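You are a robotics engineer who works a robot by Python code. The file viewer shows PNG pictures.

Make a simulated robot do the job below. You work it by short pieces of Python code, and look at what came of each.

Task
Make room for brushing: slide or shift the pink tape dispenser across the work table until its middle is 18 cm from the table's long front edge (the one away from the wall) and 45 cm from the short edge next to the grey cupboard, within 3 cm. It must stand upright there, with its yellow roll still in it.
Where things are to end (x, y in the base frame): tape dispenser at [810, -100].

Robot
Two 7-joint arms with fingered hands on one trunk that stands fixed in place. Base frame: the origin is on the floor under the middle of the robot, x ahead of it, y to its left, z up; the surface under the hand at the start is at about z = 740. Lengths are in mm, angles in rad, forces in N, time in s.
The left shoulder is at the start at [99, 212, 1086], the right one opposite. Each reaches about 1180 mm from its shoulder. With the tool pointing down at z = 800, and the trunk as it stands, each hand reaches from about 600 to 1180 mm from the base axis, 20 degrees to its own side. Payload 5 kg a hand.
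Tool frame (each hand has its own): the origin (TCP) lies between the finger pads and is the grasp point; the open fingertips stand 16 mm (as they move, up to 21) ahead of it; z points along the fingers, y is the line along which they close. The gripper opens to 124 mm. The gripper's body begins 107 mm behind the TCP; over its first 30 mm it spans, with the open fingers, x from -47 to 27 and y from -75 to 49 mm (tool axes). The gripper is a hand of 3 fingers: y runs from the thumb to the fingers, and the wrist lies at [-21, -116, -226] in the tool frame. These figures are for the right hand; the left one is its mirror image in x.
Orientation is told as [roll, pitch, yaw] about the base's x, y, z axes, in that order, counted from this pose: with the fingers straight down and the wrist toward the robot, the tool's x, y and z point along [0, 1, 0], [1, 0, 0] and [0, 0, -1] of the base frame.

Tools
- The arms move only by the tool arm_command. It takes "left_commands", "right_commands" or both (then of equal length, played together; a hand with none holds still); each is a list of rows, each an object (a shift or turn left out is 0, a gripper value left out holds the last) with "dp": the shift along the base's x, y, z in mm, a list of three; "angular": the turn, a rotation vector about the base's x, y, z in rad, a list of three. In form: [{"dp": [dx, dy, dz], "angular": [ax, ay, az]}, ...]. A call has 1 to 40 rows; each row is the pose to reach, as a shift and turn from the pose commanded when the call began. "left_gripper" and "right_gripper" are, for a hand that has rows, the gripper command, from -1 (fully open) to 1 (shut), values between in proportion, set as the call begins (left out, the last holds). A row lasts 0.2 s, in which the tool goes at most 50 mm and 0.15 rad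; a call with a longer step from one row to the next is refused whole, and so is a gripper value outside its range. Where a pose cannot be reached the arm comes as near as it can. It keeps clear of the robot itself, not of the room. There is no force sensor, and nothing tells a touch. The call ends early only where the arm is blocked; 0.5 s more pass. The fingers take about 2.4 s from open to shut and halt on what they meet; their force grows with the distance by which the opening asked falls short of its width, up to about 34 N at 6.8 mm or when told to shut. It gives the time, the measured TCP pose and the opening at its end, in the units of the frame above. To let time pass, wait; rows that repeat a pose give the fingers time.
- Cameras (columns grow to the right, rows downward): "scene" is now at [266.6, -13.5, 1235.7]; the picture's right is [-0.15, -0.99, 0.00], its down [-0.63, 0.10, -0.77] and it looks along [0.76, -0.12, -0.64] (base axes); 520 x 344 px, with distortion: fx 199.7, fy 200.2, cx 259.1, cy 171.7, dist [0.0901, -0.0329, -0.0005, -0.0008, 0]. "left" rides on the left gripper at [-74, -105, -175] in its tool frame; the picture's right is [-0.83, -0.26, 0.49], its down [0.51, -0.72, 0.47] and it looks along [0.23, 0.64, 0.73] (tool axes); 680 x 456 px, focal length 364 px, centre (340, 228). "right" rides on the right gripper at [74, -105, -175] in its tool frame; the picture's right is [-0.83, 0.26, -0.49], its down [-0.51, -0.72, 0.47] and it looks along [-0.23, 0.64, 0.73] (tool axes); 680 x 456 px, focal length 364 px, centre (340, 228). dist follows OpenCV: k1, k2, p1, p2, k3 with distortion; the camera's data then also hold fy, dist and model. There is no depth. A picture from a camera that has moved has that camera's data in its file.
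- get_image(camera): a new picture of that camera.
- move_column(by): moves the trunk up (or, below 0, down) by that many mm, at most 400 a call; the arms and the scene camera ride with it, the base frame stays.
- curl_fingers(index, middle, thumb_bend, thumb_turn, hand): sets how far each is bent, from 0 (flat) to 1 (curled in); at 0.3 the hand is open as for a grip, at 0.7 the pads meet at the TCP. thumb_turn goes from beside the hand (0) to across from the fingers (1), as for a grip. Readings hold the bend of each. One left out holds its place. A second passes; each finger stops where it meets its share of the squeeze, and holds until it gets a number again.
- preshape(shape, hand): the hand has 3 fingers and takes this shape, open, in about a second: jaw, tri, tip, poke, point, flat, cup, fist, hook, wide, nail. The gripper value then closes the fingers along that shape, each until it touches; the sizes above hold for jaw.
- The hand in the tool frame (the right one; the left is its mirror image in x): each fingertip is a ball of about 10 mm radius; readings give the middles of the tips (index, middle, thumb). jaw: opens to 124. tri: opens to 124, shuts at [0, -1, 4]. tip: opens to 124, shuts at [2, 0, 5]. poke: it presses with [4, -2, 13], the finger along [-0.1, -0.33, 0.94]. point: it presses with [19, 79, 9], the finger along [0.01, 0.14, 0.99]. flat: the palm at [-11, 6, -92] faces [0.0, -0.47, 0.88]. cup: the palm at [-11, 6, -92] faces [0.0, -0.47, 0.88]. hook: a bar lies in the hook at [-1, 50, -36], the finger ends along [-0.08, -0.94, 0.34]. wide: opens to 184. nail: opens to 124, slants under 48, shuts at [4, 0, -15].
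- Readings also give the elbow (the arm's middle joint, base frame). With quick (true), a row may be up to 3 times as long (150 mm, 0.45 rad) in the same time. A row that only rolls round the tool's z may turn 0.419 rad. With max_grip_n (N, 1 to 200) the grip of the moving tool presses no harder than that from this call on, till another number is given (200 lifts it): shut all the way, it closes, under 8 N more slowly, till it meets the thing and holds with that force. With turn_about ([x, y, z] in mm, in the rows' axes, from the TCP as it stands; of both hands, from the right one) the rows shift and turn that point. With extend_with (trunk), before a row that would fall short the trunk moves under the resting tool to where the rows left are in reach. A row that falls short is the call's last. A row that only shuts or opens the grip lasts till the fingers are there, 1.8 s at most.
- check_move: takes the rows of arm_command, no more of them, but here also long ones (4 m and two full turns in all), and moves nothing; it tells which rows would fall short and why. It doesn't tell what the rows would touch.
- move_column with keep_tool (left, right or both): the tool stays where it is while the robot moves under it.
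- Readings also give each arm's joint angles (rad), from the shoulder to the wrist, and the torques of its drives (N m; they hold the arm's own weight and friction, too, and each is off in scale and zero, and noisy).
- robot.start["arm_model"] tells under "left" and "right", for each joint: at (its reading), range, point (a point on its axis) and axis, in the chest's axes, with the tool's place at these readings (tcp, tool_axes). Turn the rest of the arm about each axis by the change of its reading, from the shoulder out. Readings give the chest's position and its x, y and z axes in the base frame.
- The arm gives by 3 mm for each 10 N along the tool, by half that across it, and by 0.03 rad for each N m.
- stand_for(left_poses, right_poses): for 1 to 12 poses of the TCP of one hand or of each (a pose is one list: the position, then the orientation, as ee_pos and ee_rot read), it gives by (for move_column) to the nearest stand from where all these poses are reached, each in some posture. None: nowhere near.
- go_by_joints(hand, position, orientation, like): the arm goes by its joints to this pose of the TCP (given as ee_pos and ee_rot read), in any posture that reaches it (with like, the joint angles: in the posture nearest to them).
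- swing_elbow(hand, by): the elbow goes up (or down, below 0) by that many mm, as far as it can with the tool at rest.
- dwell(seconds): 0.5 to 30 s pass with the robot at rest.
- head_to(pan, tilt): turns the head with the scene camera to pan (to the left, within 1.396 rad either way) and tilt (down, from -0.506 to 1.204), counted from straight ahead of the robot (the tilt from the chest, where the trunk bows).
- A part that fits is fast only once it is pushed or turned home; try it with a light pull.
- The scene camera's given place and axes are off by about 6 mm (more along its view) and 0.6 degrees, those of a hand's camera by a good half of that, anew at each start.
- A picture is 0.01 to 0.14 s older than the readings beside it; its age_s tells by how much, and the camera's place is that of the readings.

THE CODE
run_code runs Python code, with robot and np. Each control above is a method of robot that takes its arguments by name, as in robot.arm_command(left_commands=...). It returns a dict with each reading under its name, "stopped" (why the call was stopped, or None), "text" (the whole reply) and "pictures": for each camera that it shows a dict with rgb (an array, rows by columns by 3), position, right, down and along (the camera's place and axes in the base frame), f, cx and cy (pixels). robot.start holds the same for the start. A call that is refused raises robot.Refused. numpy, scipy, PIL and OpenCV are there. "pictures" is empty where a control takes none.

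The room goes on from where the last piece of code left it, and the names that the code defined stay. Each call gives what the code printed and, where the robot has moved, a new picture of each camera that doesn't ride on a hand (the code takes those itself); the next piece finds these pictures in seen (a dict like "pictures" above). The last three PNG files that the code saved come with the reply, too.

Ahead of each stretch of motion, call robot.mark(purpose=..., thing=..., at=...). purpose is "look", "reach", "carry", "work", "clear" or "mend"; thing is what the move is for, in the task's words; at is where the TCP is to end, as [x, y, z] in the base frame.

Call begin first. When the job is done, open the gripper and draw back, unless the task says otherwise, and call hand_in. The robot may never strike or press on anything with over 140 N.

Request:
begin()

```text
The code runs in /workdir/runs/start0.
t: 0.0
left_ee_pos: [675.7, 301.4, 974.5]
left_ee_rot: [-0.001, -0.001, -0.001]
left_opening: 123.4
left_shape: jaw
left_bend: [0.3, 0.3, 0.3, 0.97]
left_fingertips: [[-9.8, 70.7, 3.5], [16.1, 70.5, 5.1], [0.1, -71.5, 2.0]]
left_joint angles: [1.48, 0.92, -0.363, 2.189, 0.981, -1.847, 0.721]
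left_joint torques: [31.25, 11.17, 13.18, 3.82, -0.68, 0.93, 0.03]
left_elbow: [347.3, 584.7, 912.1]
right_ee_pos: [662.4, -271.7, 983.8]
right_ee_rot: [-0.001, 0.001, -0.001]
right_opening: 123.7
right_shape: jaw
right_bend: [0.3, 0.3, 0.3, 0.97]
right_fingertips: [[8.7, 71.0, 4.2], [-16.1, 72.3, 5.2], [-0.7, -72.3, 2.3]]
right_joint angles: [1.648, 1.007, -0.581, 2.227, -2.077, 1.772, -2.272]
right_joint torques: [31.4, 11.3, 16.42, 1.53, -0.81, -1.07, 0.2]
right_elbow: [348.0, -606.8, 966.7]
trunk travel left (down, up): [-275.0, 288.0]
chest position: [82.2, 0.5, 1097.6]
chest axes: [[0.8074, -0.0002, -0.59], [0.0002, 1.0, 0.0], [0.59, -0.0001, 0.8074]]
head pan, tilt: [-0.15, 0.689]
at 0 s; pictures: scene
```

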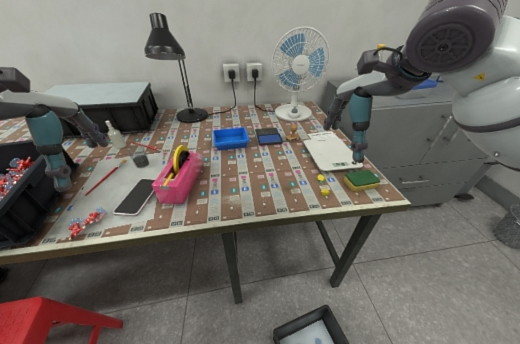

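```python
import numpy as np, cv2
from PIL import Image
print(robot.start.keys())
print({k:v for k,v in robot.start['pictures']['scene'].items() if k!='rgb'})
P={}
for c in ['scene','left','right']:
    r=robot.get_image(camera=c)
    P[c]=r['pictures'][c]
    print(c,{k:v for k,v in P[c].items() if k!='rgb'})
Image.fromarray(P['scene']['rgb']).resize((1560,1032),Image.BICUBIC).save('s.png')
Image.fromarray(P['left']['rgb']).resize((1360,912),Image.BICUBIC).save('l.png')
Image.fromarray(P['right']['rgb']).resize((1360,912),Image.BICUBIC).save('r.png')
print(robot.start['arm_model'])
```

```text
dict_keys(['stopped', 'text', 't', 'left_ee_pos', 'left_ee_rot', 'left_opening', 'left_shape', 'left_bend', 'left_fingertips', 'left_joint angles', 'left_joint torques', 'left_elbow', 'right_ee_pos', 'right_ee_rot', 'right_opening', 'right_shape', 'right_bend', 'right_fingertips', 'right_joint angles', 'right_joint torques', 'right_elbow', 'trunk travel left (down, up)', 'chest position', 'chest axes', 'head pan, tilt', 'pictures', 'arm_model'])
{'position': array([ 266.6,  -13.5, 1235.7]), 'right': array([-0.1498, -0.9887,  0.    ]), 'down': array([-0.6287,  0.0952, -0.7718]), 'along': array([ 0.763 , -0.1156, -0.6359]), 'f': 199.7, 'cx': 259.1, 'cy': 171.7, 'fy': 200.2, 'dist': array([ 0.0901, -0.0329, -0.0005, -0.0008,  0.    ]), 'model': 'radial', 'age_s': 0.035}
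scene {'position': array([ 266.6,  -13.5, 1235.7]), 'right': array([-0.1498, -0.9887,  0.    ]), 'down': array([-0.6287,  0.0952, -0.7718]), 'along': array([ 0.763 , -0.1156, -0.6359]), 'f': 199.7, 'cx': 259.1, 'cy': 171.7, 'fy': 200.2, 'dist': array([ 0.0901, -0.0329, -0.0005, -0.0008,  0.    ]), 'model': 'radial', 'age_s': 0.035}
left {'position': array([ 570.4,  227.8, 1150.7]), 'right': array([-0.2623, -0.8305, -0.4915]), 'down': array([-0.7214,  0.507 , -0.4717]), 'along': array([ 0.6409,  0.2308, -0.7321]), 'f': 364.0, 'cx': 340.0, 'cy': 228.0, 'age_s': 0.045}
right {'position': array([ 558.3, -197.6, 1159.1]), 'right': array([ 0.2625, -0.8304,  0.4915]), 'down': array([-0.7217, -0.507 , -0.4712]), 'along': array([ 0.6404, -0.231 , -0.7324]), 'f': 364.0, 'cx': 340.0, 'cy': 228.0, 'age_s': 0.044}
{'left': {'at': [1.48021, 0.91926, -0.36285, 2.18777, 0.98088, -1.84638, 0.72169], 'range': [[-1.15192, 2.96706], [-0.40143, 2.56563], [-2.56563, 2.56563], [0.03491, 2.51327], [-2.86234, 2.86234], [-2.00713, 2.00713], [-3.00197, 3.00197]], 'point': [[20.0, 127.9, 0.0], [20.0, 211.7, 0.0], [106.7, 325.8, -7.9], [322.0, 584.4, 6.3], [340.1, 513.4, 132.3], [324.8, 322.5, 363.6], [377.4, 322.5, 347.7]], 'axis': [[0.0, -1.0, 0.0], [0.0905, 0.0, 0.9959], [-0.6039, -0.7952, 0.0549], [0.7082, -0.5669, -0.4209], [0.0511, 0.6357, -0.7703], [-0.1913, -0.7507, -0.6323], [-0.9571, -0.0001, 0.2897]], 'slides': [False, False, False, False, False, False, False], 'tcp': [551.3, 301.2, 249.8], 'tool_axes': [[-0.0001, 1.0, 0.0], [0.8074, 0.0001, 0.59], [0.59, 0.0001, -0.8074]]}, 'right': {'at': [1.64689, 1.00775, -0.58172, 2.22791, -2.07624, 1.77238, -2.27172], 'range': [[-1.15192, 2.96706], [-0.40143, 2.56563], [-2.56563, 2.56563], [0.03491, 2.51327], [-2.86234, 2.86234], [-2.00713, 2.00713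], [-3.00197, 3.00197]], 'point': [[20.0, -128.0, 0.0], [20.0, -211.7, 0.0], [96.4, -333.1, 5.8], [289.0, -605.8, 50.6], [311.7, -517.6, 164.4], [309.2, -292.7, 363.5], [361.8, -292.7, 347.5]], 'axis': [[0.0, -1.0, 0.0], [0.0759, 0.0, -0.9971], [0.5322, -0.8456, 0.0405], [-0.7462, -0.4459, 0.4943], [-0.0084, 0.7488, 0.6628], [-0.2212, 0.645, -0.7315], [0.9571, -0.0002, -0.2896]], 'slides': [False, False, False, False, False, False, False], 'tcp': [535.7, -271.4, 249.7], 'tool_axes': [[0.0003, 1.0, 0.0], [0.8073, -0.0002, 0.5901], [0.5901, -0.0001, -0.8073]]}}
at 0 s; pictures: s.png, l.png, r.png
```

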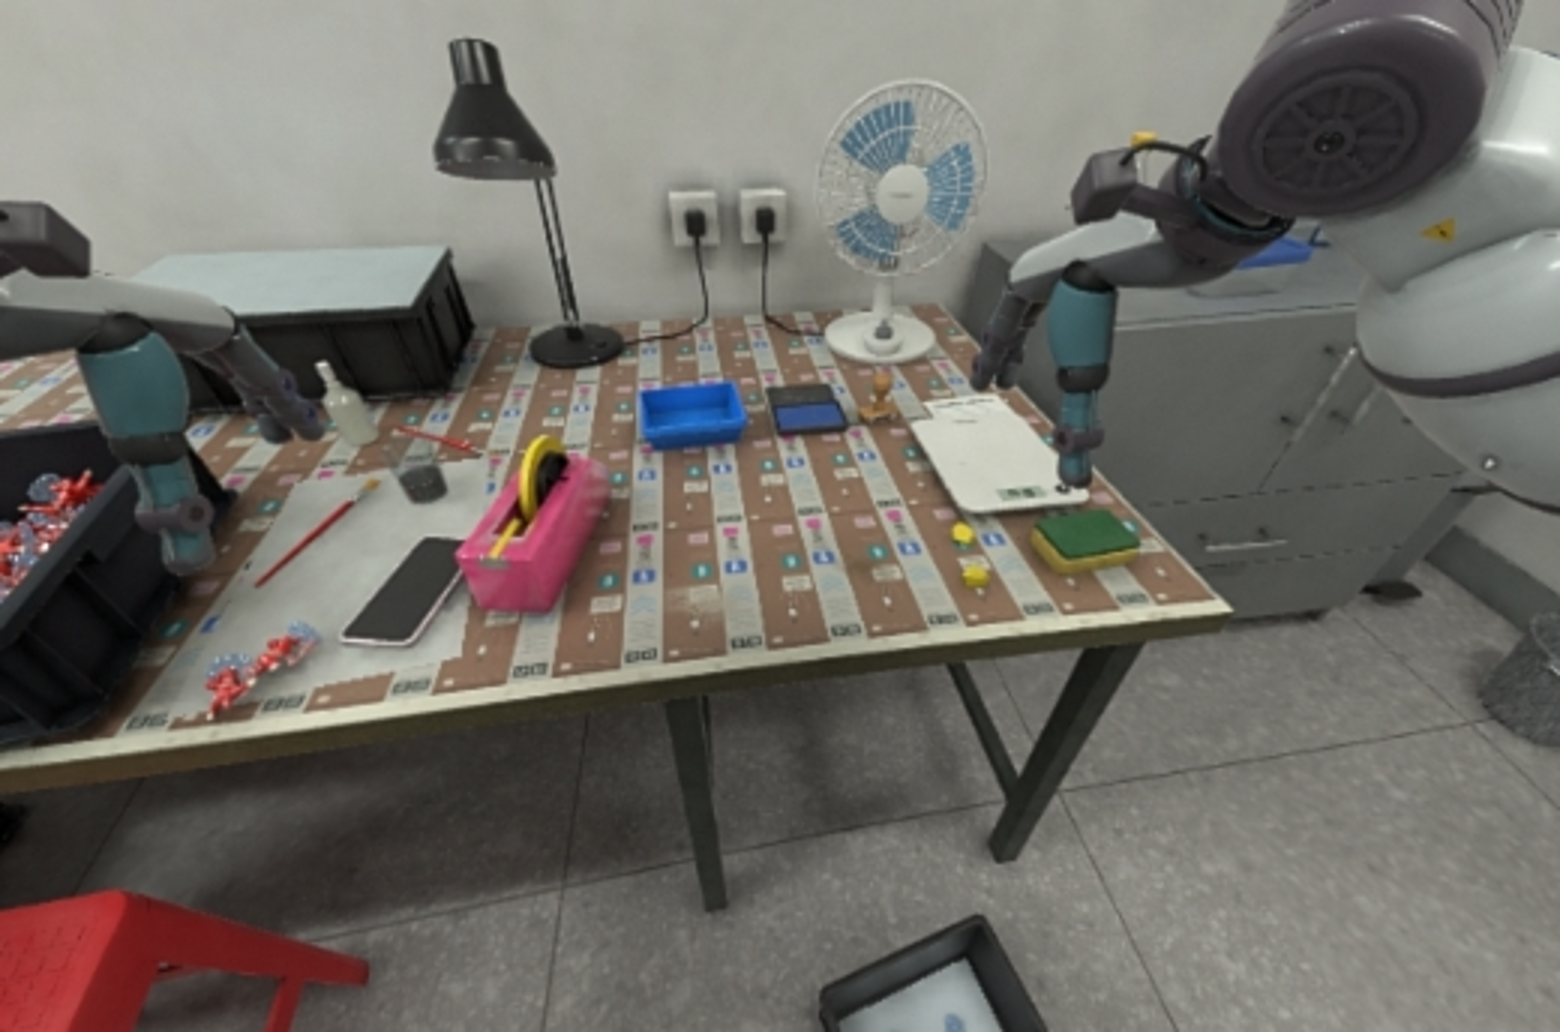

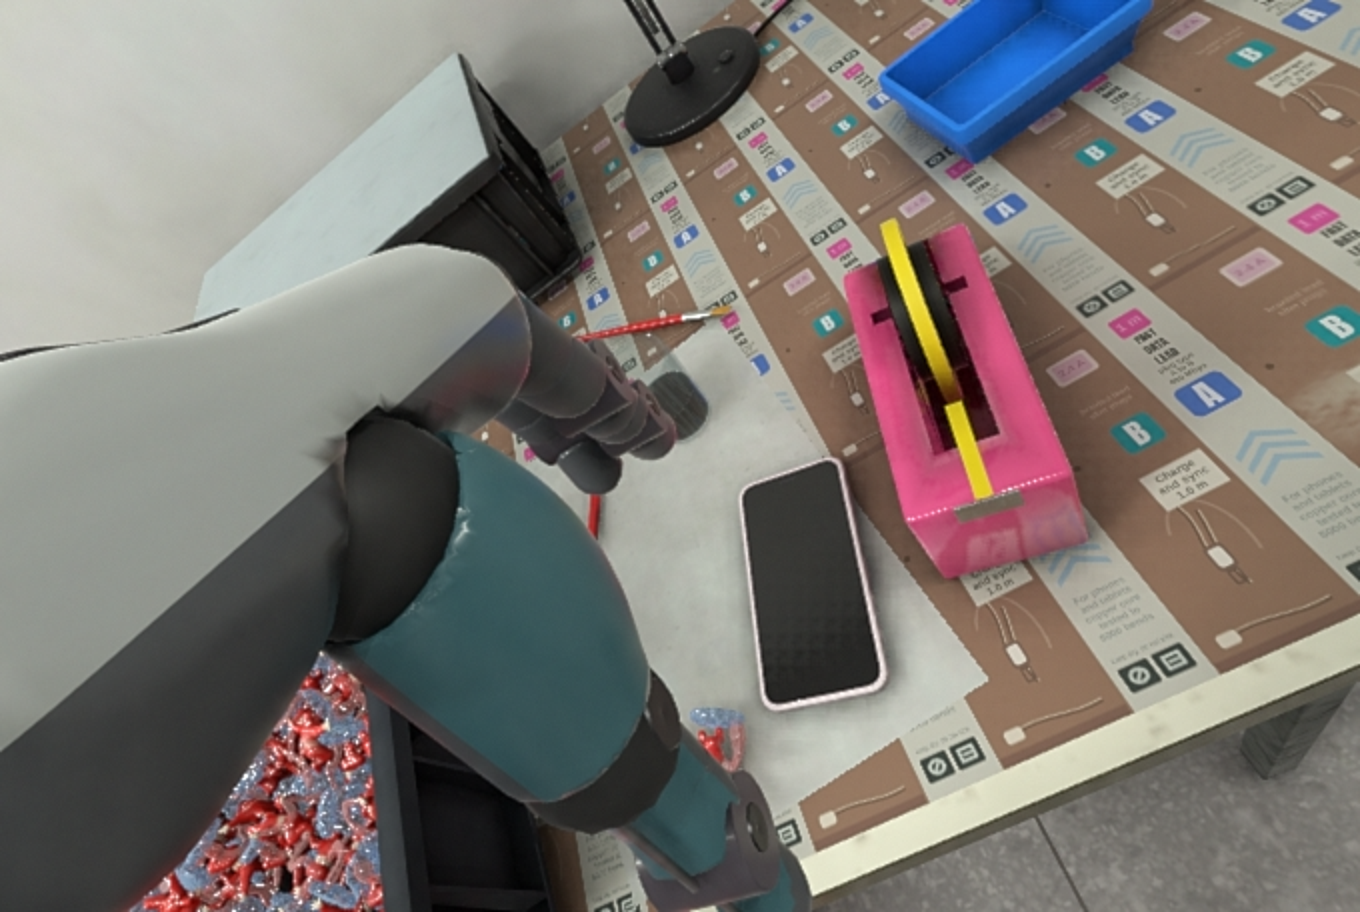

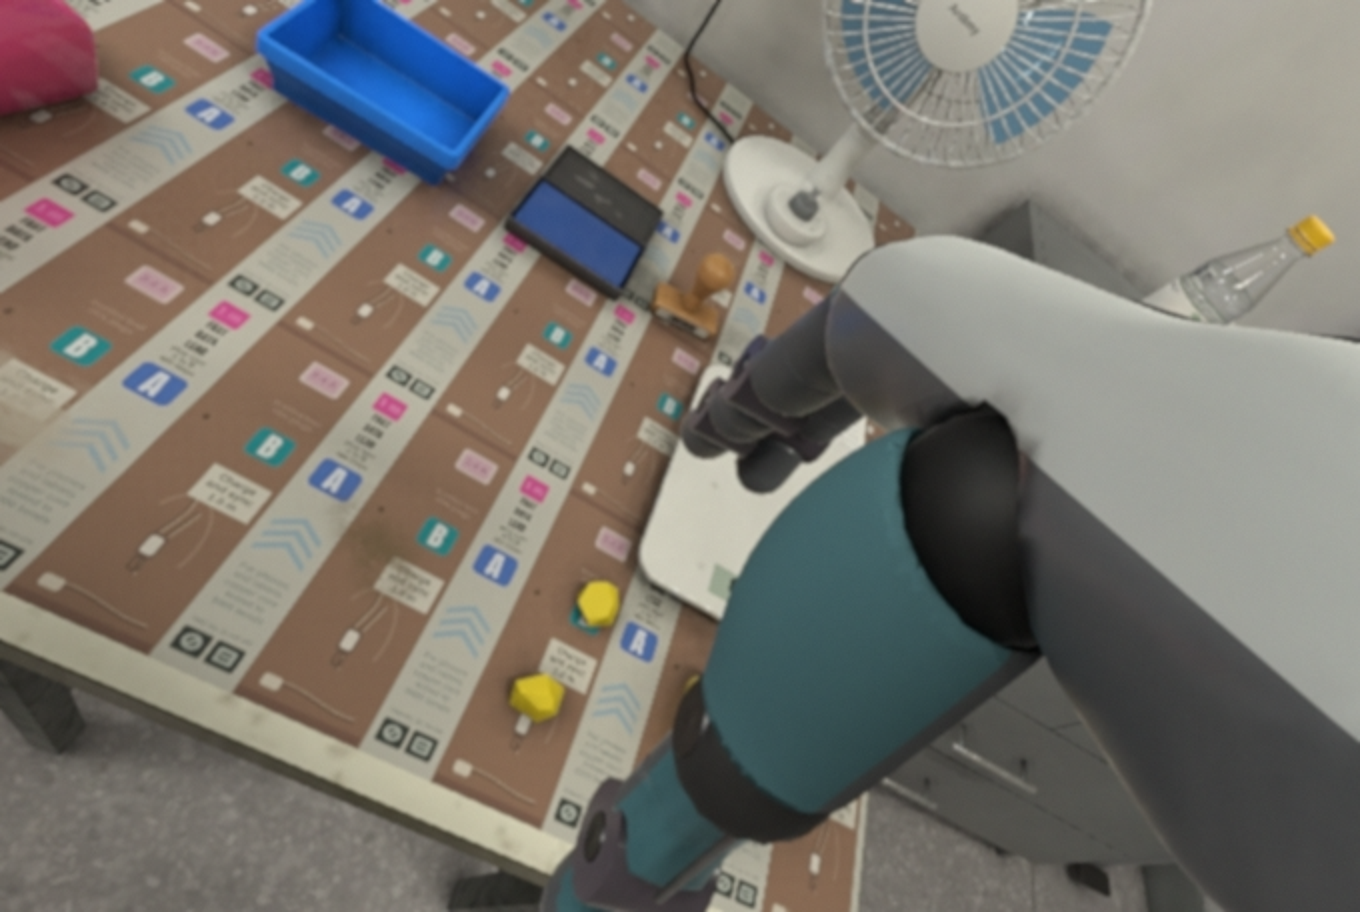

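```python
def ray(p,u,v):
    if 'dist' in p:
        K=np.array([[p['f'],0,p['cx']],[0,p['fy'],p['cy']],[0,0,1]])
        x,y=cv2.undistortPoints(np.array([[[u,v]]],float),K,np.array(p['dist']))[0,0]
    else:
        x=(u-p['cx'])/p['f'];y=(v-p['cy'])/p['f']
    d=np.array(p['along'])+x*np.array(p['right'])+y*np.array(p['down'])
    return np.array(p['position']),d/np.linalg.norm(d)
def onz(p,u,v,z=740):
    o,d=ray(p,u,v);return o+d*(z-o[2])/d[2]
def proj(p,X):
    X=np.atleast_2d(np.array(X,float))-p['position']
    z=X@p['along'];x=X@p['right']/z;y=X@p['down']/z
    if 'dist' in p:
        k1,k2,p1,p2,k3=p['dist'];r2=x*x+y*y;s=1+k1*r2+k2*r2**2+k3*r2**3
        x,y=x*s+2*p1*x*y+p2*(r2+2*x*x),y*s+p1*(r2+2*y*y)+2*p2*x*y
        return np.c_[p['f']*x+p['cx'],p['fy']*y+p['cy']]
    return np.c_[p['f']*x+p['cx'],p['f']*y+p['cy']]
def tri(*obs):
    A=np.zeros((3,3));b=np.zeros(3);R=[]
    for p,u,v in obs:
        o,d=ray(p,u,v);M=np.eye(3)-np.outer(d,d);A+=M;b+=M@o;R.append((M,o))
    X=np.linalg.solve(A,b);return X.round(1),[round(float(np.linalg.norm(M@(X-o))),1) for M,o in R]
def top(p,z=740,x0=550,x1=1150,y0=-600,y1=450,s=1.4):
    xs=np.arange(x1,x0,-1/s);ys=np.arange(y1,y0,-1/s)
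    Y,X=np.meshgrid(ys,xs)
    uv=proj(p,np.c_[X.ravel(),Y.ravel(),np.full(X.size,z)]).astype(np.float32)
    im=cv2.remap(p['rgb'],uv[:,0].reshape(X.shape),uv[:,1].reshape(X.shape),cv2.INTER_CUBIC)
    im=np.ascontiguousarray(im)
    for x in range(int(np.ceil(x0/100)*100),x1,100):
        r=int((x1-x)*s);cv2.line(im,(0,r),(im.shape[1],r),(0,255,0),1);cv2.putText(im,str(x),(2,r-2),0,0.5,(0,255,255),1)
    for y in range(int(np.ceil(y0/100)*100),y1,100):
        c=int((y1-y)*s);cv2.line(im,(c,0),(c,im.shape[0]),(0,255,0),1);cv2.putText(im,str(y),(c+2,14),0,0.5,(0,255,255),1)
    return im
for c in P: Image.fromarray(top(P[c])).save('t_%s.png'%c)
```

```text
at 0 s; pictures: t_scene.png, t_left.png, t_right.png
```

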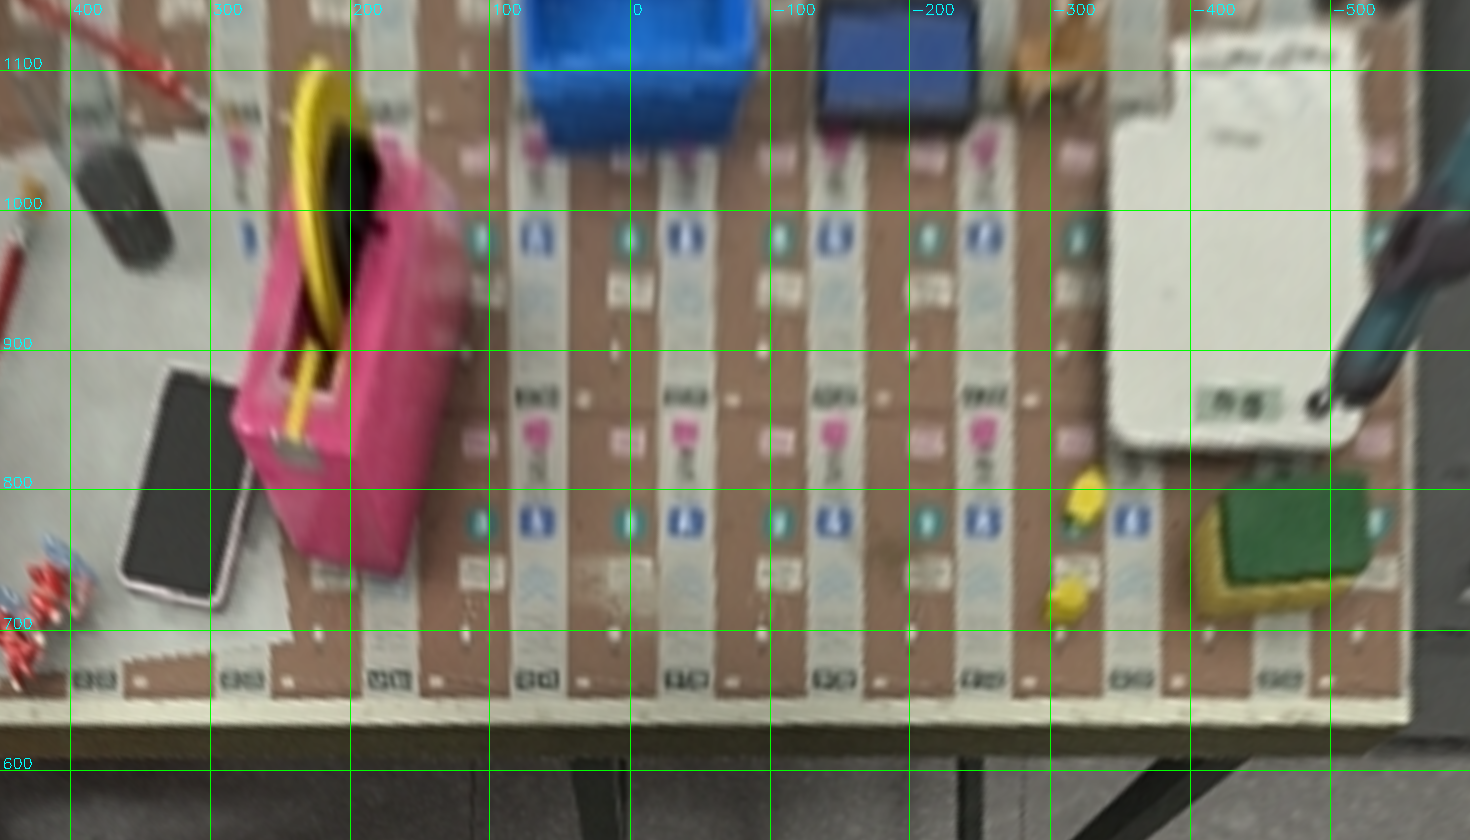

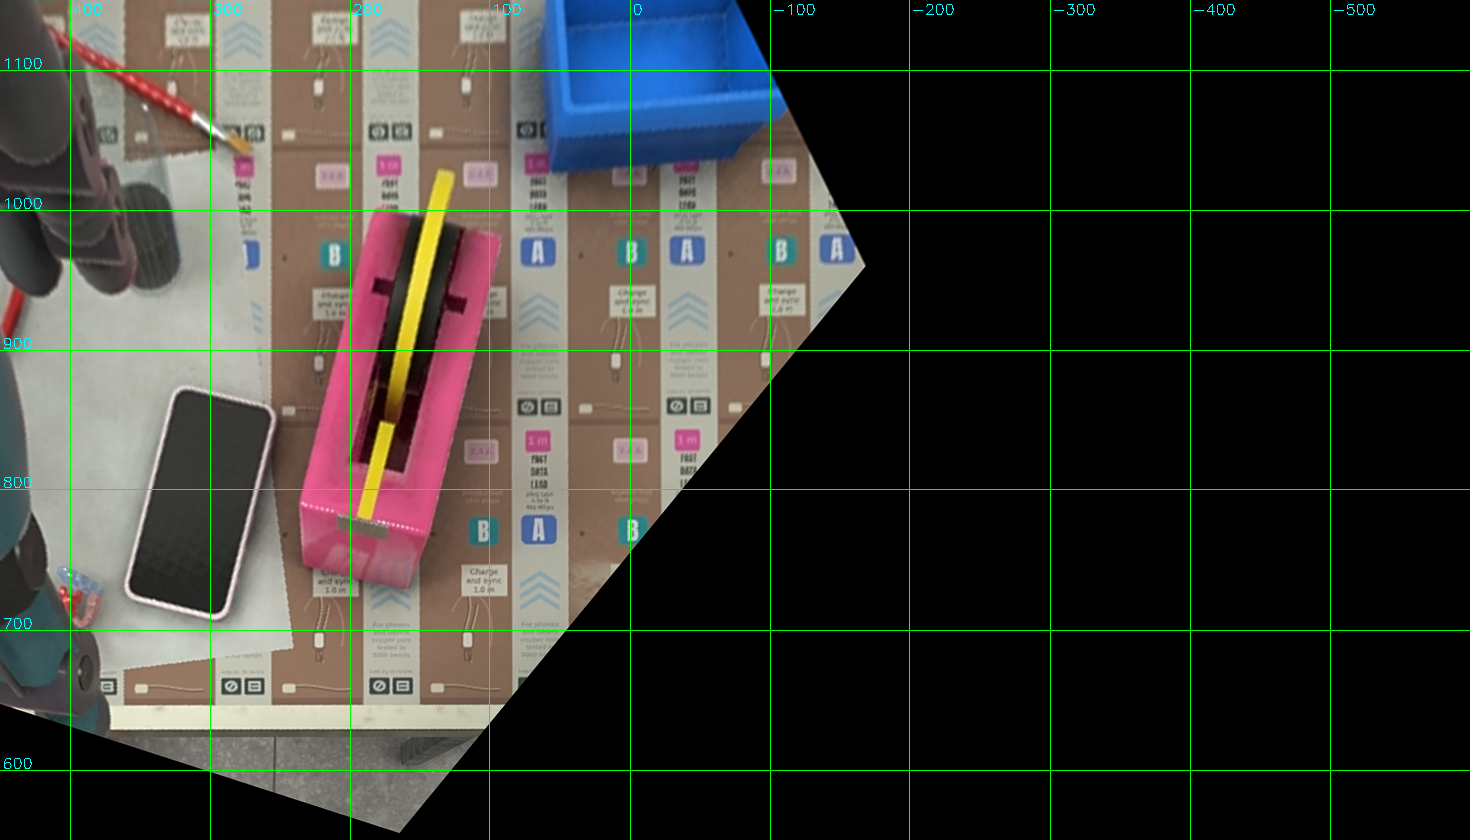

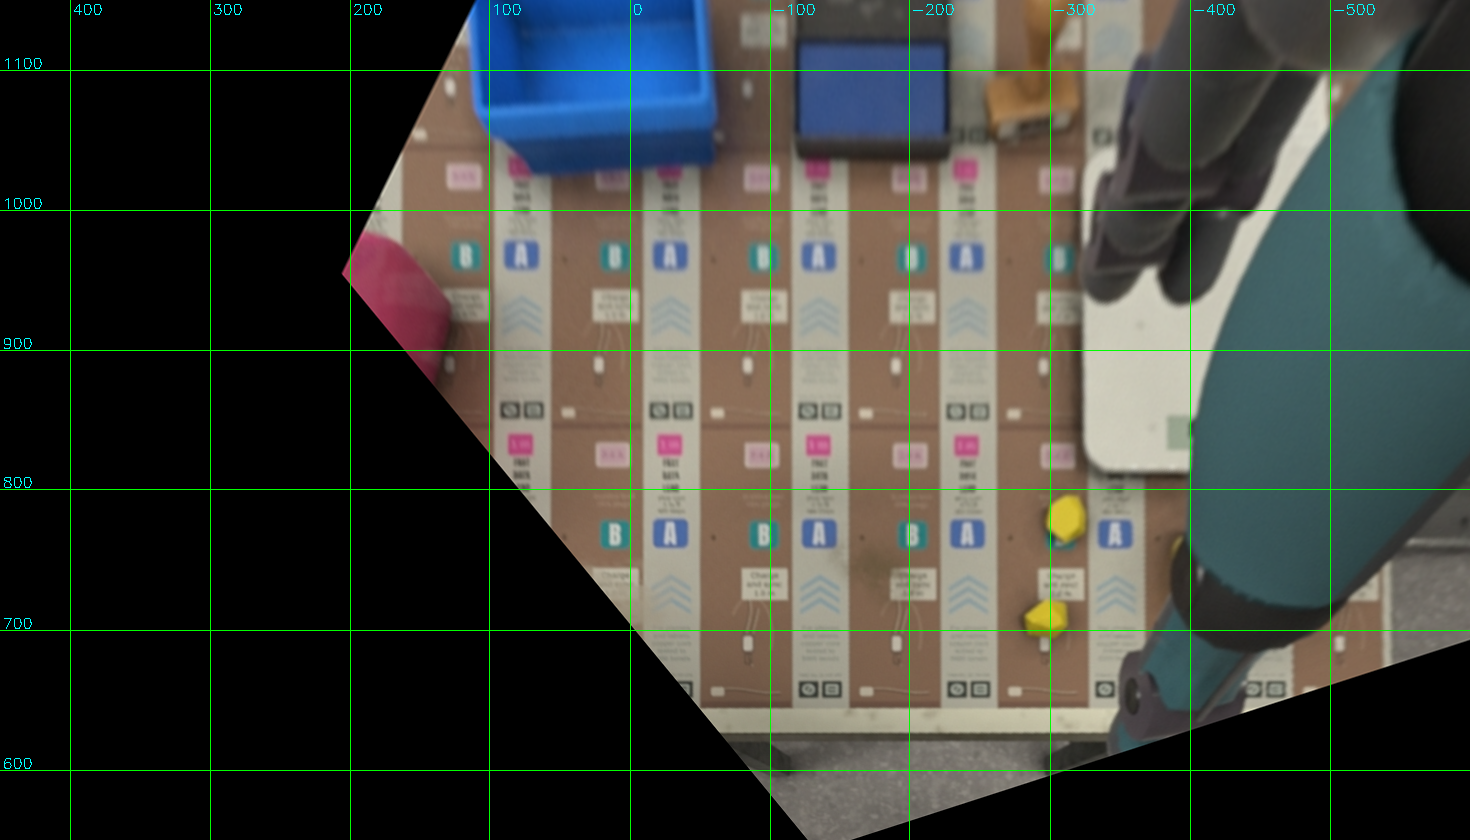

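```python
def crop(p,u0,v0,u1,v1,s,name,pts=None,step=10):
    im=cv2.resize(p['rgb'][v0:v1,u0:u1],None,fx=s,fy=s,interpolation=cv2.INTER_CUBIC).copy()
    for u in range((u0//step+1)*step,u1,step):
        c=int((u-u0+.5)*s);cv2.line(im,(c,0),(c,8),(0,255,0),1);cv2.putText(im,str(u),(c-12,22),0,0.4,(0,255,0),1)
    for v in range((v0//step+1)*step,v1,step):
        r=int((v-v0+.5)*s);cv2.line(im,(0,r),(8,r),(0,255,0),1);cv2.putText(im,str(v),(10,r+4),0,0.4,(0,255,0),1)
    if pts is not None:
        for u,v in proj(p,pts): cv2.circle(im,(int((u-u0+.5)*s),int((v-v0+.5)*s)),2,(0,255,255),-1)
    Image.fromarray(im).save(name)
crop(P['scene'],135,135,220,215,12,'a.png')
crop(P['left'],400,95,570,305,5,'b.png')
```

```text
at 0 s; pictures: a.png, b.png
```

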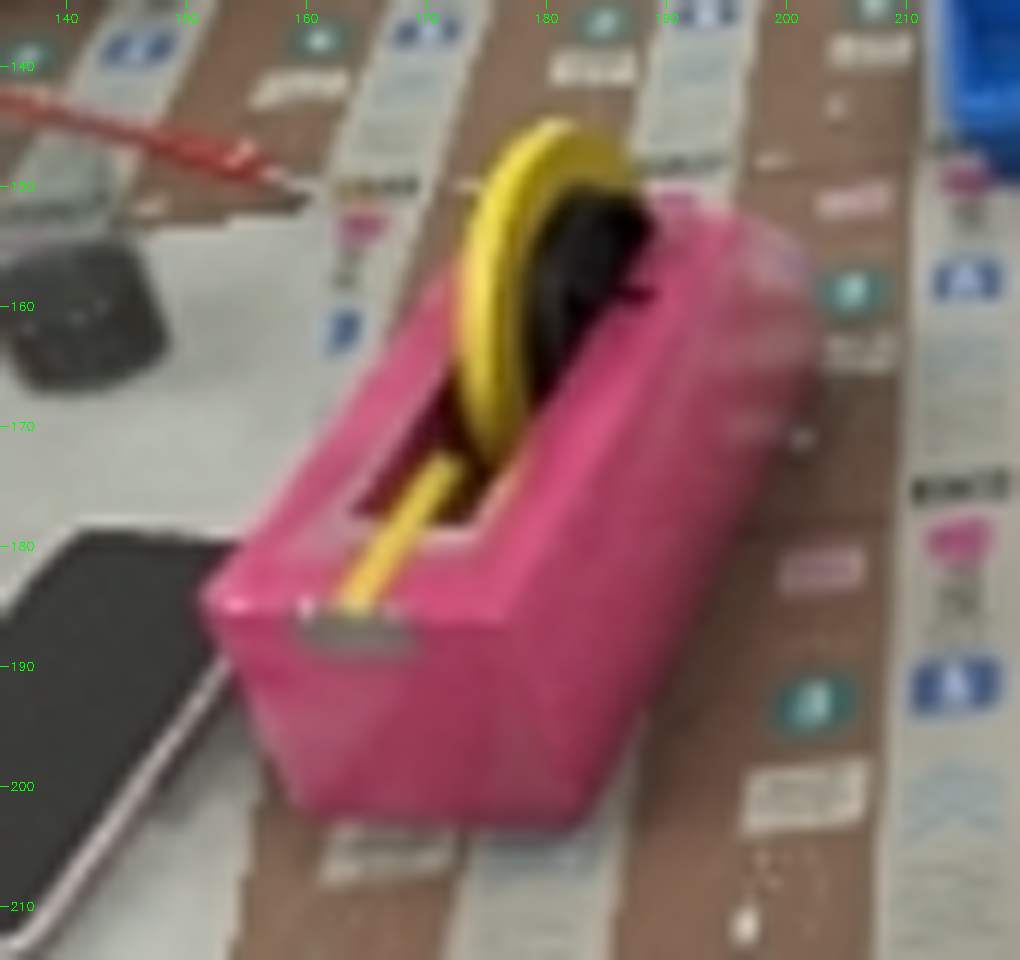

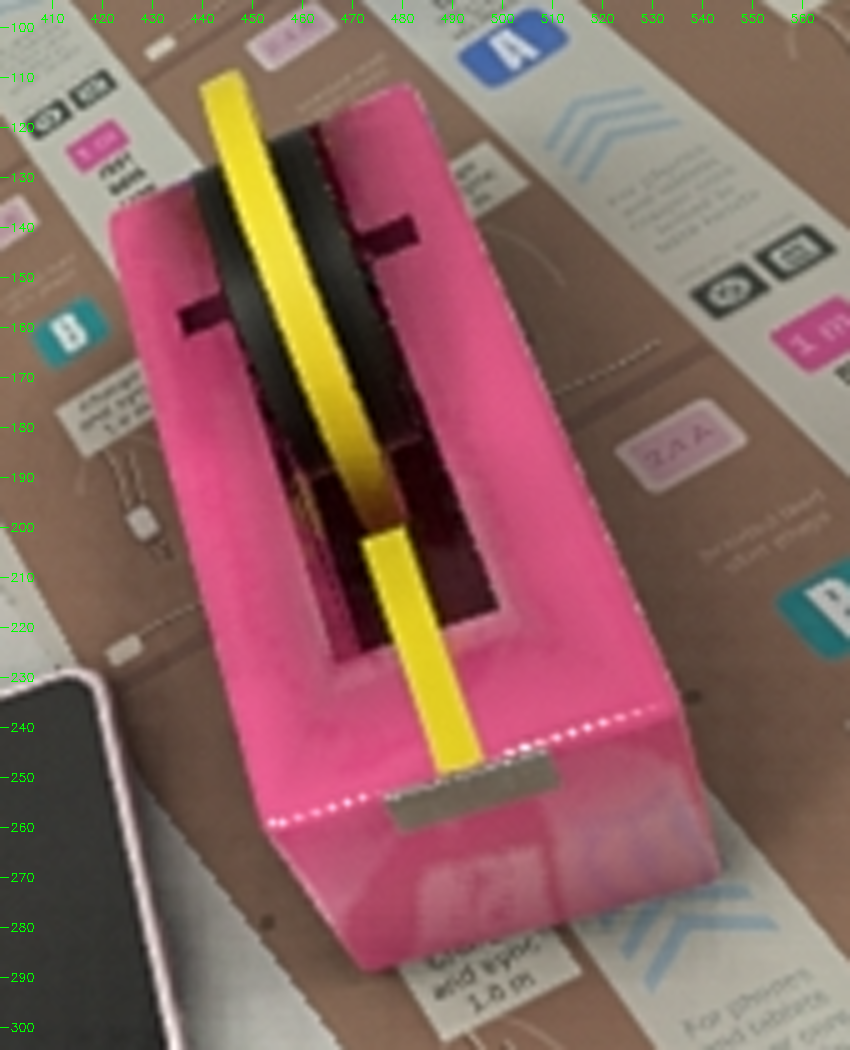

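```python
S,L,R=P['scene'],P['left'],P['right']
def sa(x,y): return (S,135+x/12-.5,135+y/12-.5)
def lb(x,y): return (L,400+x/5-.5,95+y/5-.5)
pairs={'ftl':((200,600),(265,822)),'ftr':((508,620),(678,703)),'fbl':((305,820),(365,972)),'fbr':((580,830),(722,877)),
'notchR':((652,292),(416,230)),'slotFL':((352,515),(335,662)),'slotFR':((475,525),(500,608)),'tapeblade':((352,608),(461,768)),
'24A':((822,570),(681,446)),'A':((968,279),(514,46)),'B':((338,-1),(70,332)),'rtr':((738,215),(412,88))}
for k,(a,b) in pairs.items(): print(k,tri(sa(*a),lb(*b)))
print('rolltop',tri(sa(552,122),lb(220,76)))
for z in (740,745):
    print(z,[onz(*lb(*q),z=z).round() for q in [(365,972),(722,877)]],[onz(*sa(*q),z=z).round() for q in [(305,820),(580,830),(822,370)]], onz(R,49,45,z).round())
crop(R,0,0,120,90,8,'a.png')
```

```text
ftl (array([745.9, 233.3, 826.5]), [0.7, 0.7])
ftr (array([728.9, 160.8, 824.8]), [0.9, 0.9])
fbl (array([743.8, 232.3, 748.8]), [1.2, 1.2])
fbr (array([725.8, 160.7, 751.6]), [1.2, 1.2])
notchR (array([854. , 140.7, 830.2]), [2.2, 2.2])
slotFL (array([770.6, 204.9, 827. ]), [2.3, 2.3])
slotFR (array([763.4, 174.3, 826.2]), [1.9, 1.9])
tapeblade (array([737. , 197.6, 826.4]), [1.2, 1.2])
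24A (array([825.5, 106.9, 745.5]), [1.6, 1.6])
A (array([966.8,  66.3, 747.2]), [2.5, 2.5])
B (array([809.9, 200.5, 931.1]), [26.2, 26.2])
rtr (array([892.6, 120.5, 828.8]), [2.0, 2.0])
rolltop (array([883.4, 161. , 871.1]), [1.0, 1.0])
740 [array([747., 233., 740.]), array([729., 160., 740.])] [array([753., 236., 740.]), array([738., 164., 740.]), array([935., 114., 740.])] [933. 127. 740.]
745 [array([744., 233., 745.]), array([727., 161., 745.])] [array([749., 234., 745.]), array([733., 162., 745.]), array([928., 113., 745.])] [928. 123. 745.]
at 0 s; pictures: a.png
```

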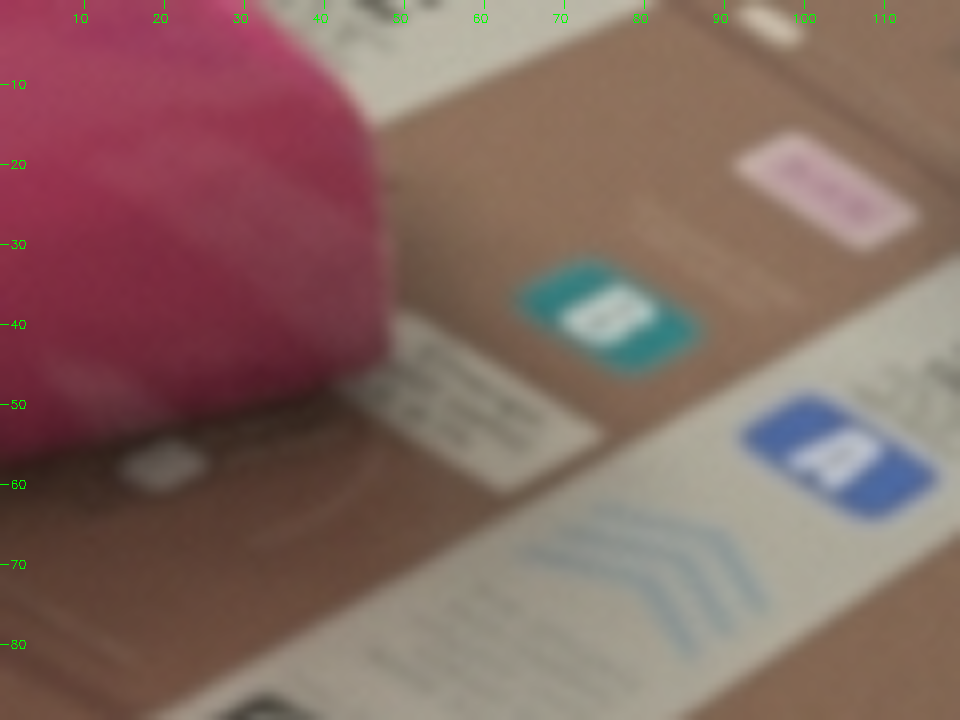

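```python
from scipy.spatial.transform import Rotation as Ro
th=np.radians(-13.5); ax=np.array([np.cos(th),np.sin(th),0]); lat=np.array([-np.sin(th),np.cos(th),0])
F=np.array([737,197,0.])
def model(F,ax,lat,z0=745,zt=826,Ln=203,ra=127,rz=818,rr=57):
    pts=[]
    for a in np.linspace(0,Ln,14):
        for s in(-37.5,37.5):
            for z in (z0,zt): pts.append(F+a*ax+s*lat+[0,0,z])
    for t in np.linspace(-.3,np.pi+.3,25): pts.append(F+(ra+rr*np.cos(t))*ax+[0,0,rz+rr*np.sin(t)])
    return np.array(pts)
M=model(F,ax,lat)
crop(S,135,135,220,215,10,'a.png',M);crop(L,400,95,570,305,4,'b.png',M)
yaw=th+np.pi/2
G=F+95*ax+[0,0,801]; print(G)
cur=np.array(robot.start['right_ee_pos'])
H=G+[0,0,125]
end=np.array([810,-100,0])+(G-(F+101.5*ax))
print(end)
rows=[{'dp':list(p-cur),'angular':[0,0,yaw]} for p in (H,G,end,end+[0,0,130])]
print(robot.check_move(right_commands=rows)['text'])
```

```text
[829.37514244 174.82269043 801.        ]
[803.67959552 -98.48260513 801.        ]
right hand would fall short: row 1, 2, 3, 4 (row 1: joint 7 at its end (1 is at the shoulder); short by 112.0 mm and 0.314 rad; another posture of the arm reaches the last pose; with extend_with the robot looks for a place from which the rows are in reach)
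right fingertips at the last pose, as now bent (base frame): [[812.0, -27.0, 927.0], [836.0, -32.0, 926.0], [787.0, -168.0, 929.0]]
at 0 s; pictures: scene, a.png, b.png
```

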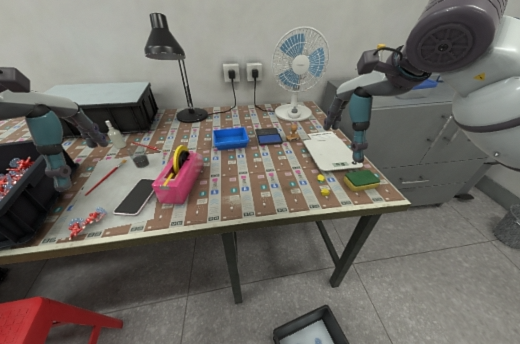

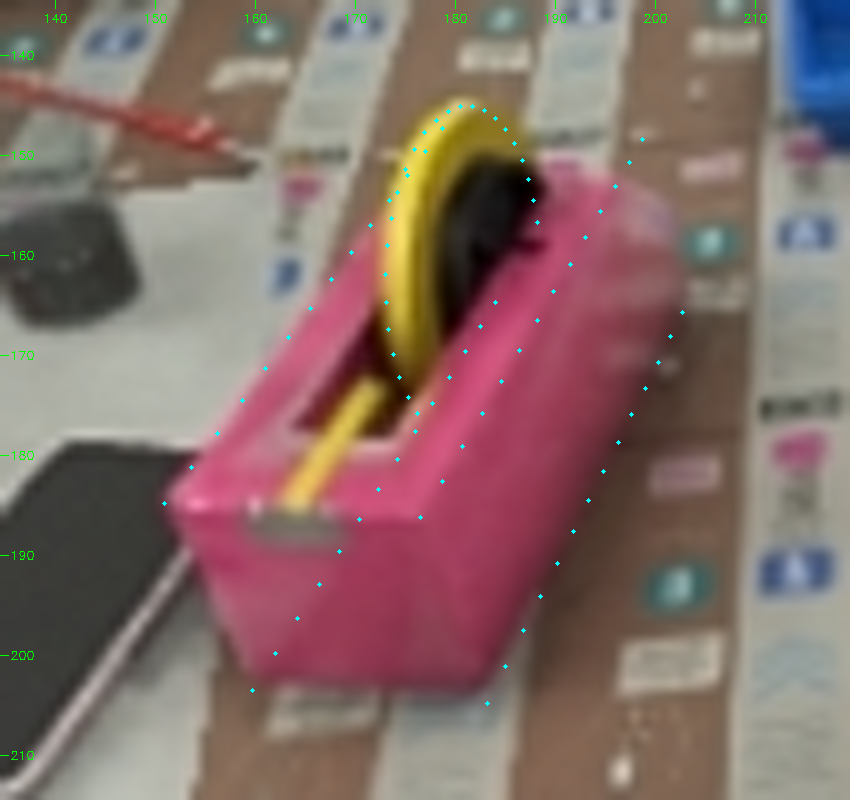

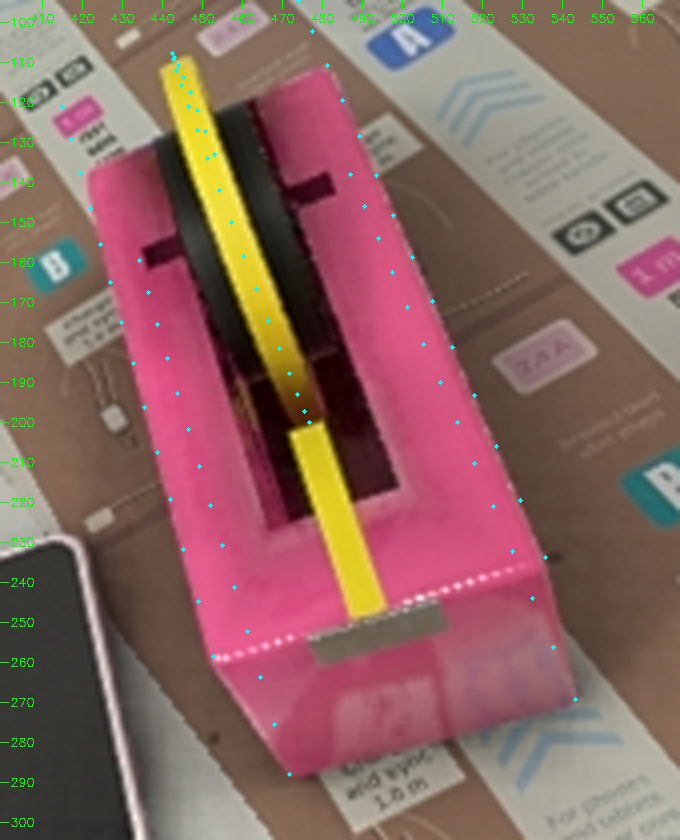

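```python
curL=np.array(robot.start['left_ee_pos'])
for yw in (th-np.pi/2, th+np.pi/2):
    rows=[{'dp':list(p-curL),'angular':[0,0,yw]} for p in (H,G,(G+end)/2,end,end+[0,0,130])]
    r=robot.check_move(left_commands=rows);print(yw,r['text']);print(r.keys())
```

```text
-1.806415775814131 every row is in reach
left fingertips at the last pose, as now bent (base frame): [[778.0, -166.0, 927.0], [802.0, -171.0, 926.0], [820.0, -29.0, 929.0]]
dict_keys(['stopped', 'text', 'every row is in reach', 'left fingertips at the last pose, as now bent (base frame)', 'pictures'])
1.335176877775662 every row is in reach
left fingertips at the last pose, as now bent (base frame): [[829.0, -32.0, 927.0], [804.0, -26.0, 926.0], [787.0, -169.0, 929.0]]
dict_keys(['stopped', 'text', 'every row is in reach', 'left fingertips at the last pose, as now bent (base frame)', 'pictures'])
at 0 s; pictures: scene
```

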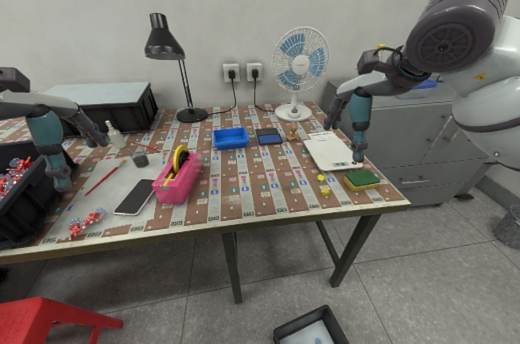

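```python
def prof(n,r=0.25):
    t=(np.arange(n)+.5)/n
    v=np.minimum(1,np.minimum(t,1-t)/r); v=np.sin(v*np.pi/2)
    return np.cumsum(v)/v.sum()
def show(r,h='left'):
    print('stopped',r['stopped'],'t',r['t'])
    for k in ('ee_pos','ee_rot','opening','bend','fingertips','joint angles','joint torques','elbow'): print(' ',k,r[h+'_'+k])
yw=th-np.pi/2
robot.mark(purpose='reach',thing='pink tape dispenser',at=[float(x) for x in G.round()])
d=H-curL
rows=[{'dp':[float(x) for x in d*s],'angular':[0,0,float(yw*s)]} for s in prof(16)]
print(np.diff(np.r_[0,prof(16)]).max()*yw)
r=robot.arm_command(left_commands=rows);show(r)
L1=robot.get_image(camera='left')['pictures']['left']
im=cv2.resize(L1['rgb'],None,fx=2,fy=2,interpolation=cv2.INTER_CUBIC).copy()
for u,v in proj(L1,M): cv2.circle(im,(int(u*2+1),int(v*2+1)),2,(0,255,255),-1)
Image.fromarray(im).save('a.png')
```

```text
-0.13762296575341176
stopped None t 3.8
  ee_pos [828.0, 173.6, 925.5]
  ee_rot [-0.003, -0.003, -1.807]
  opening 123.8
  bend [0.3, 0.3, 0.3, 0.97]
  fingertips [[-9.8, 70.7, 3.5], [16.1, 70.5, 5.1], [0.1, -71.5, 2.0]]
  joint angles [1.854, 0.545, -0.757, 1.269, 1.696, -1.806, -1.101]
  joint torques [48.14, 2.34, 13.14, 7.77, 1.19, 0.12, -0.06]
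  elbow [507.9, 437.5, 967.6]
at 4 s; pictures: scene, a.png
```

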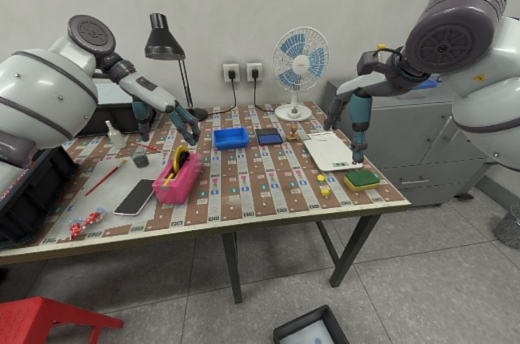

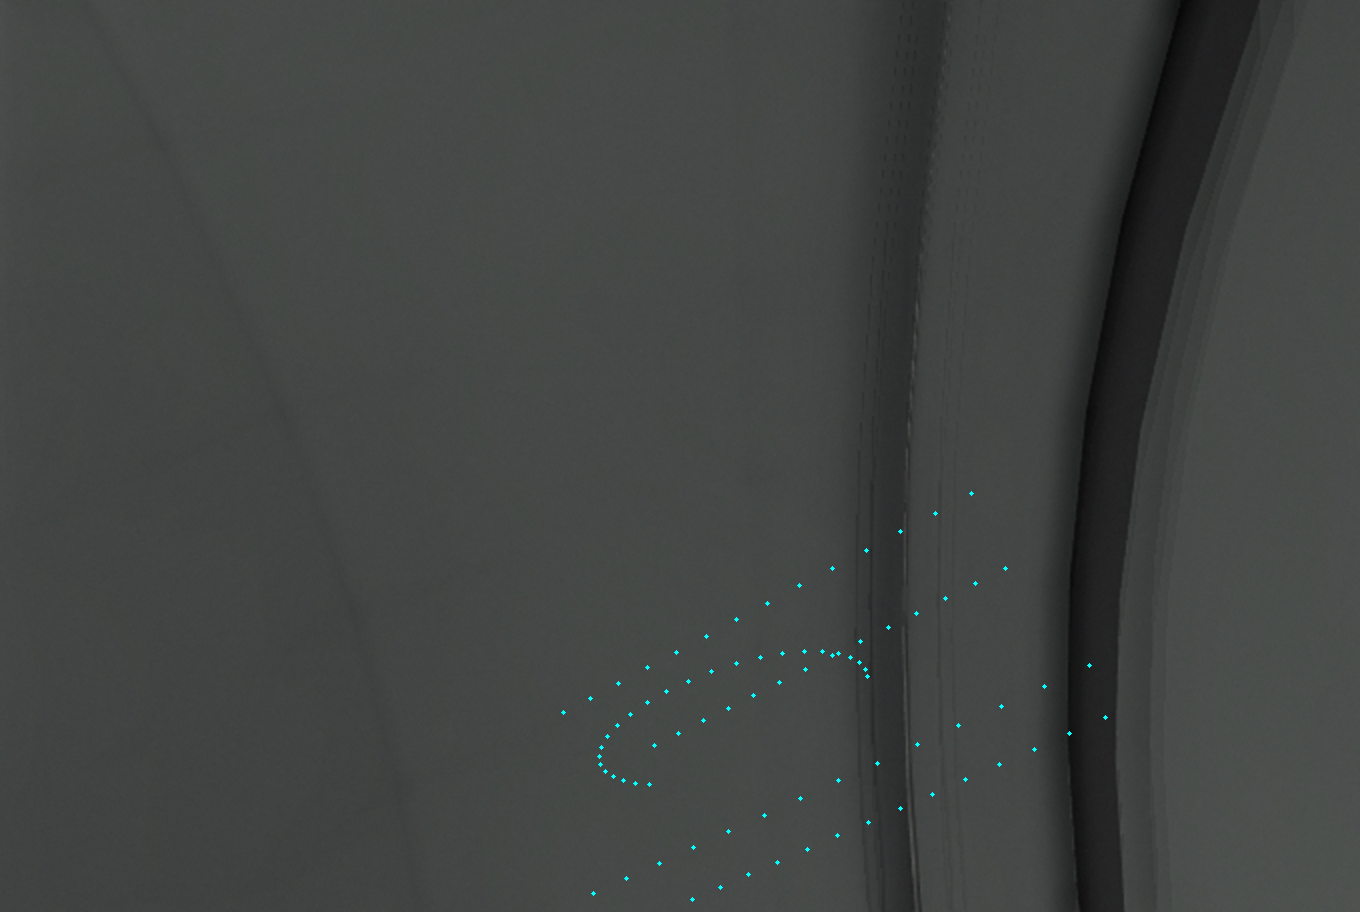

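```python
R0=np.array([[0,1,0],[1,0,0],[0,0,-1.]]).T
def tipsW(r,h='left'):
    Rm=Ro.from_euler('xyz',r[h+'_ee_rot']).as_matrix()@R0
    return np.array(r[h+'_ee_pos'])+np.array(r[h+'_fingertips'])@Rm.T
T=tipsW(r);print(T.round(), ((T-F)@lat).round(1), ((T-F)@ax).round(1))
S1=seen['scene'];print(S1['position'],S1['along'])
crop(S1,0,0,260,260,4,'a.png',np.r_[T,M],step=20)
R1=robot.get_image(camera='right')['pictures']['right']
Image.fromarray(R1['rgb']).save('b.png')
print(r['chest position'])
```

```text
[[802. 107. 922.]
 [827. 101. 921.]
 [845. 243. 923.]] [-72.2 -72.   70. ] [ 84.1 110.   94.1]
[ 266.7  -13.6 1236.6] [ 0.7629 -0.1154 -0.6362]
[83.8, -0.6, 1099.2]
at 4 s; pictures: a.png, b.png
```

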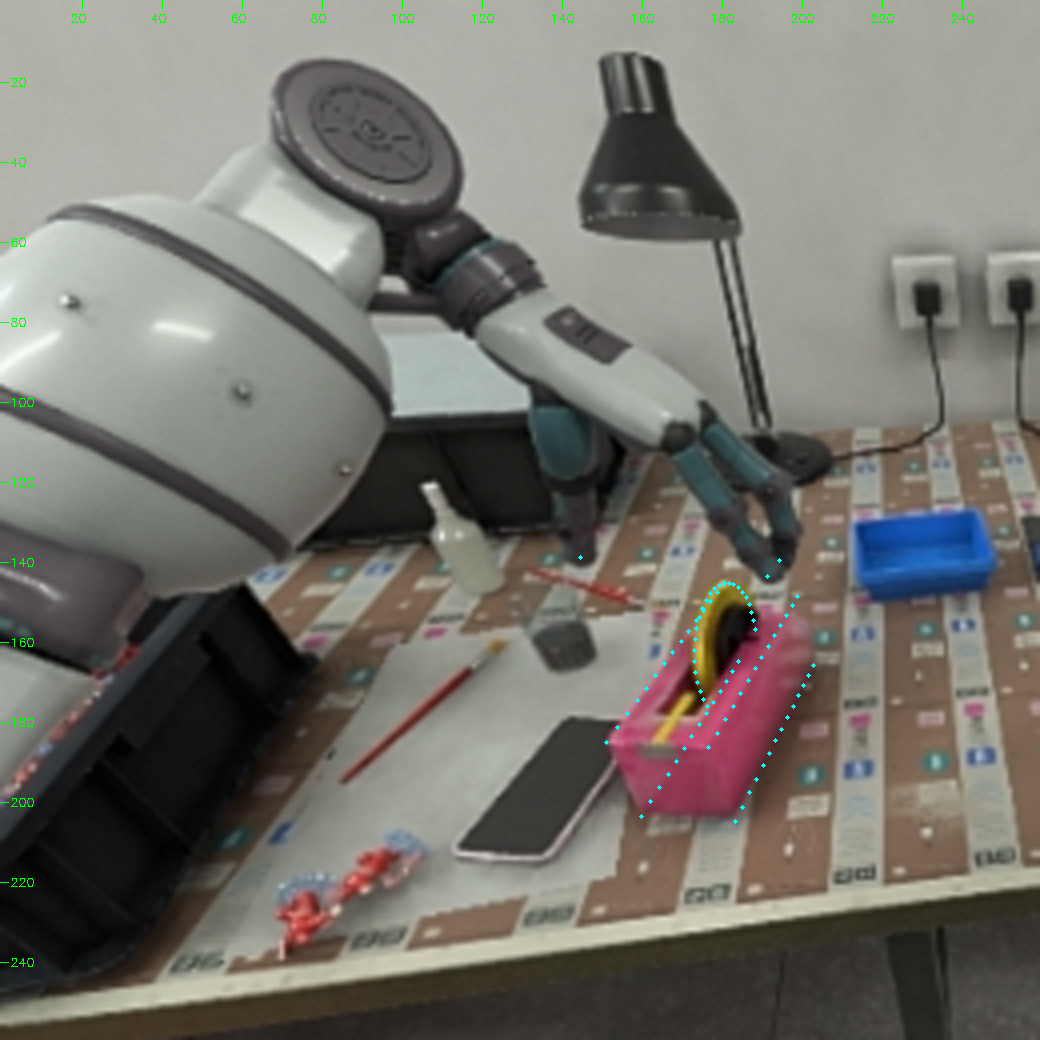

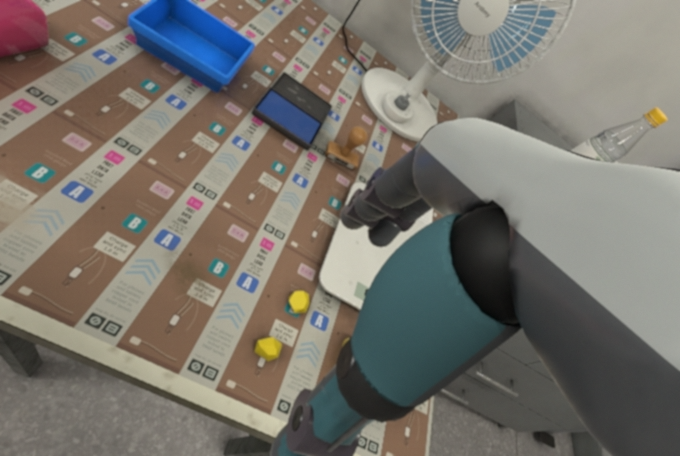

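```python
crop(S,0,110,130,270,7,'a.png')
crop(L,100,300,330,456,5,'b.png')
for q in [(79,165),(30,243),(20,247)]: print(q,onz(S,*q,z=745).round())
for z in (840,860,880,900,920):
    print(z,onz(S,61,146,z).round(),onz(S,0,213,z).round(),onz(L,192,380,z).round(),onz(L,200,450,z).round())
```

```text
(79, 165) [998. 572. 745.]
(30, 243) [658. 525. 745.]
(20, 247) [649. 543. 745.]
840 [981. 571. 840.] [681. 545. 840.] [761. 560. 840.] [683. 549. 840.]
860 [945. 541. 860.] [660. 516. 860.] [748. 539. 860.] [676. 529. 860.]
880 [909. 512. 880.] [639. 488. 880.] [736. 517. 880.] [669. 508. 880.]
900 [873. 482. 900.] [618. 460. 900.] [724. 496. 900.] [661. 487. 900.]
920 [837. 453. 920.] [597. 432. 920.] [712. 475. 920.] [654. 466. 920.]
at 4 s; pictures: a.png, b.png
```

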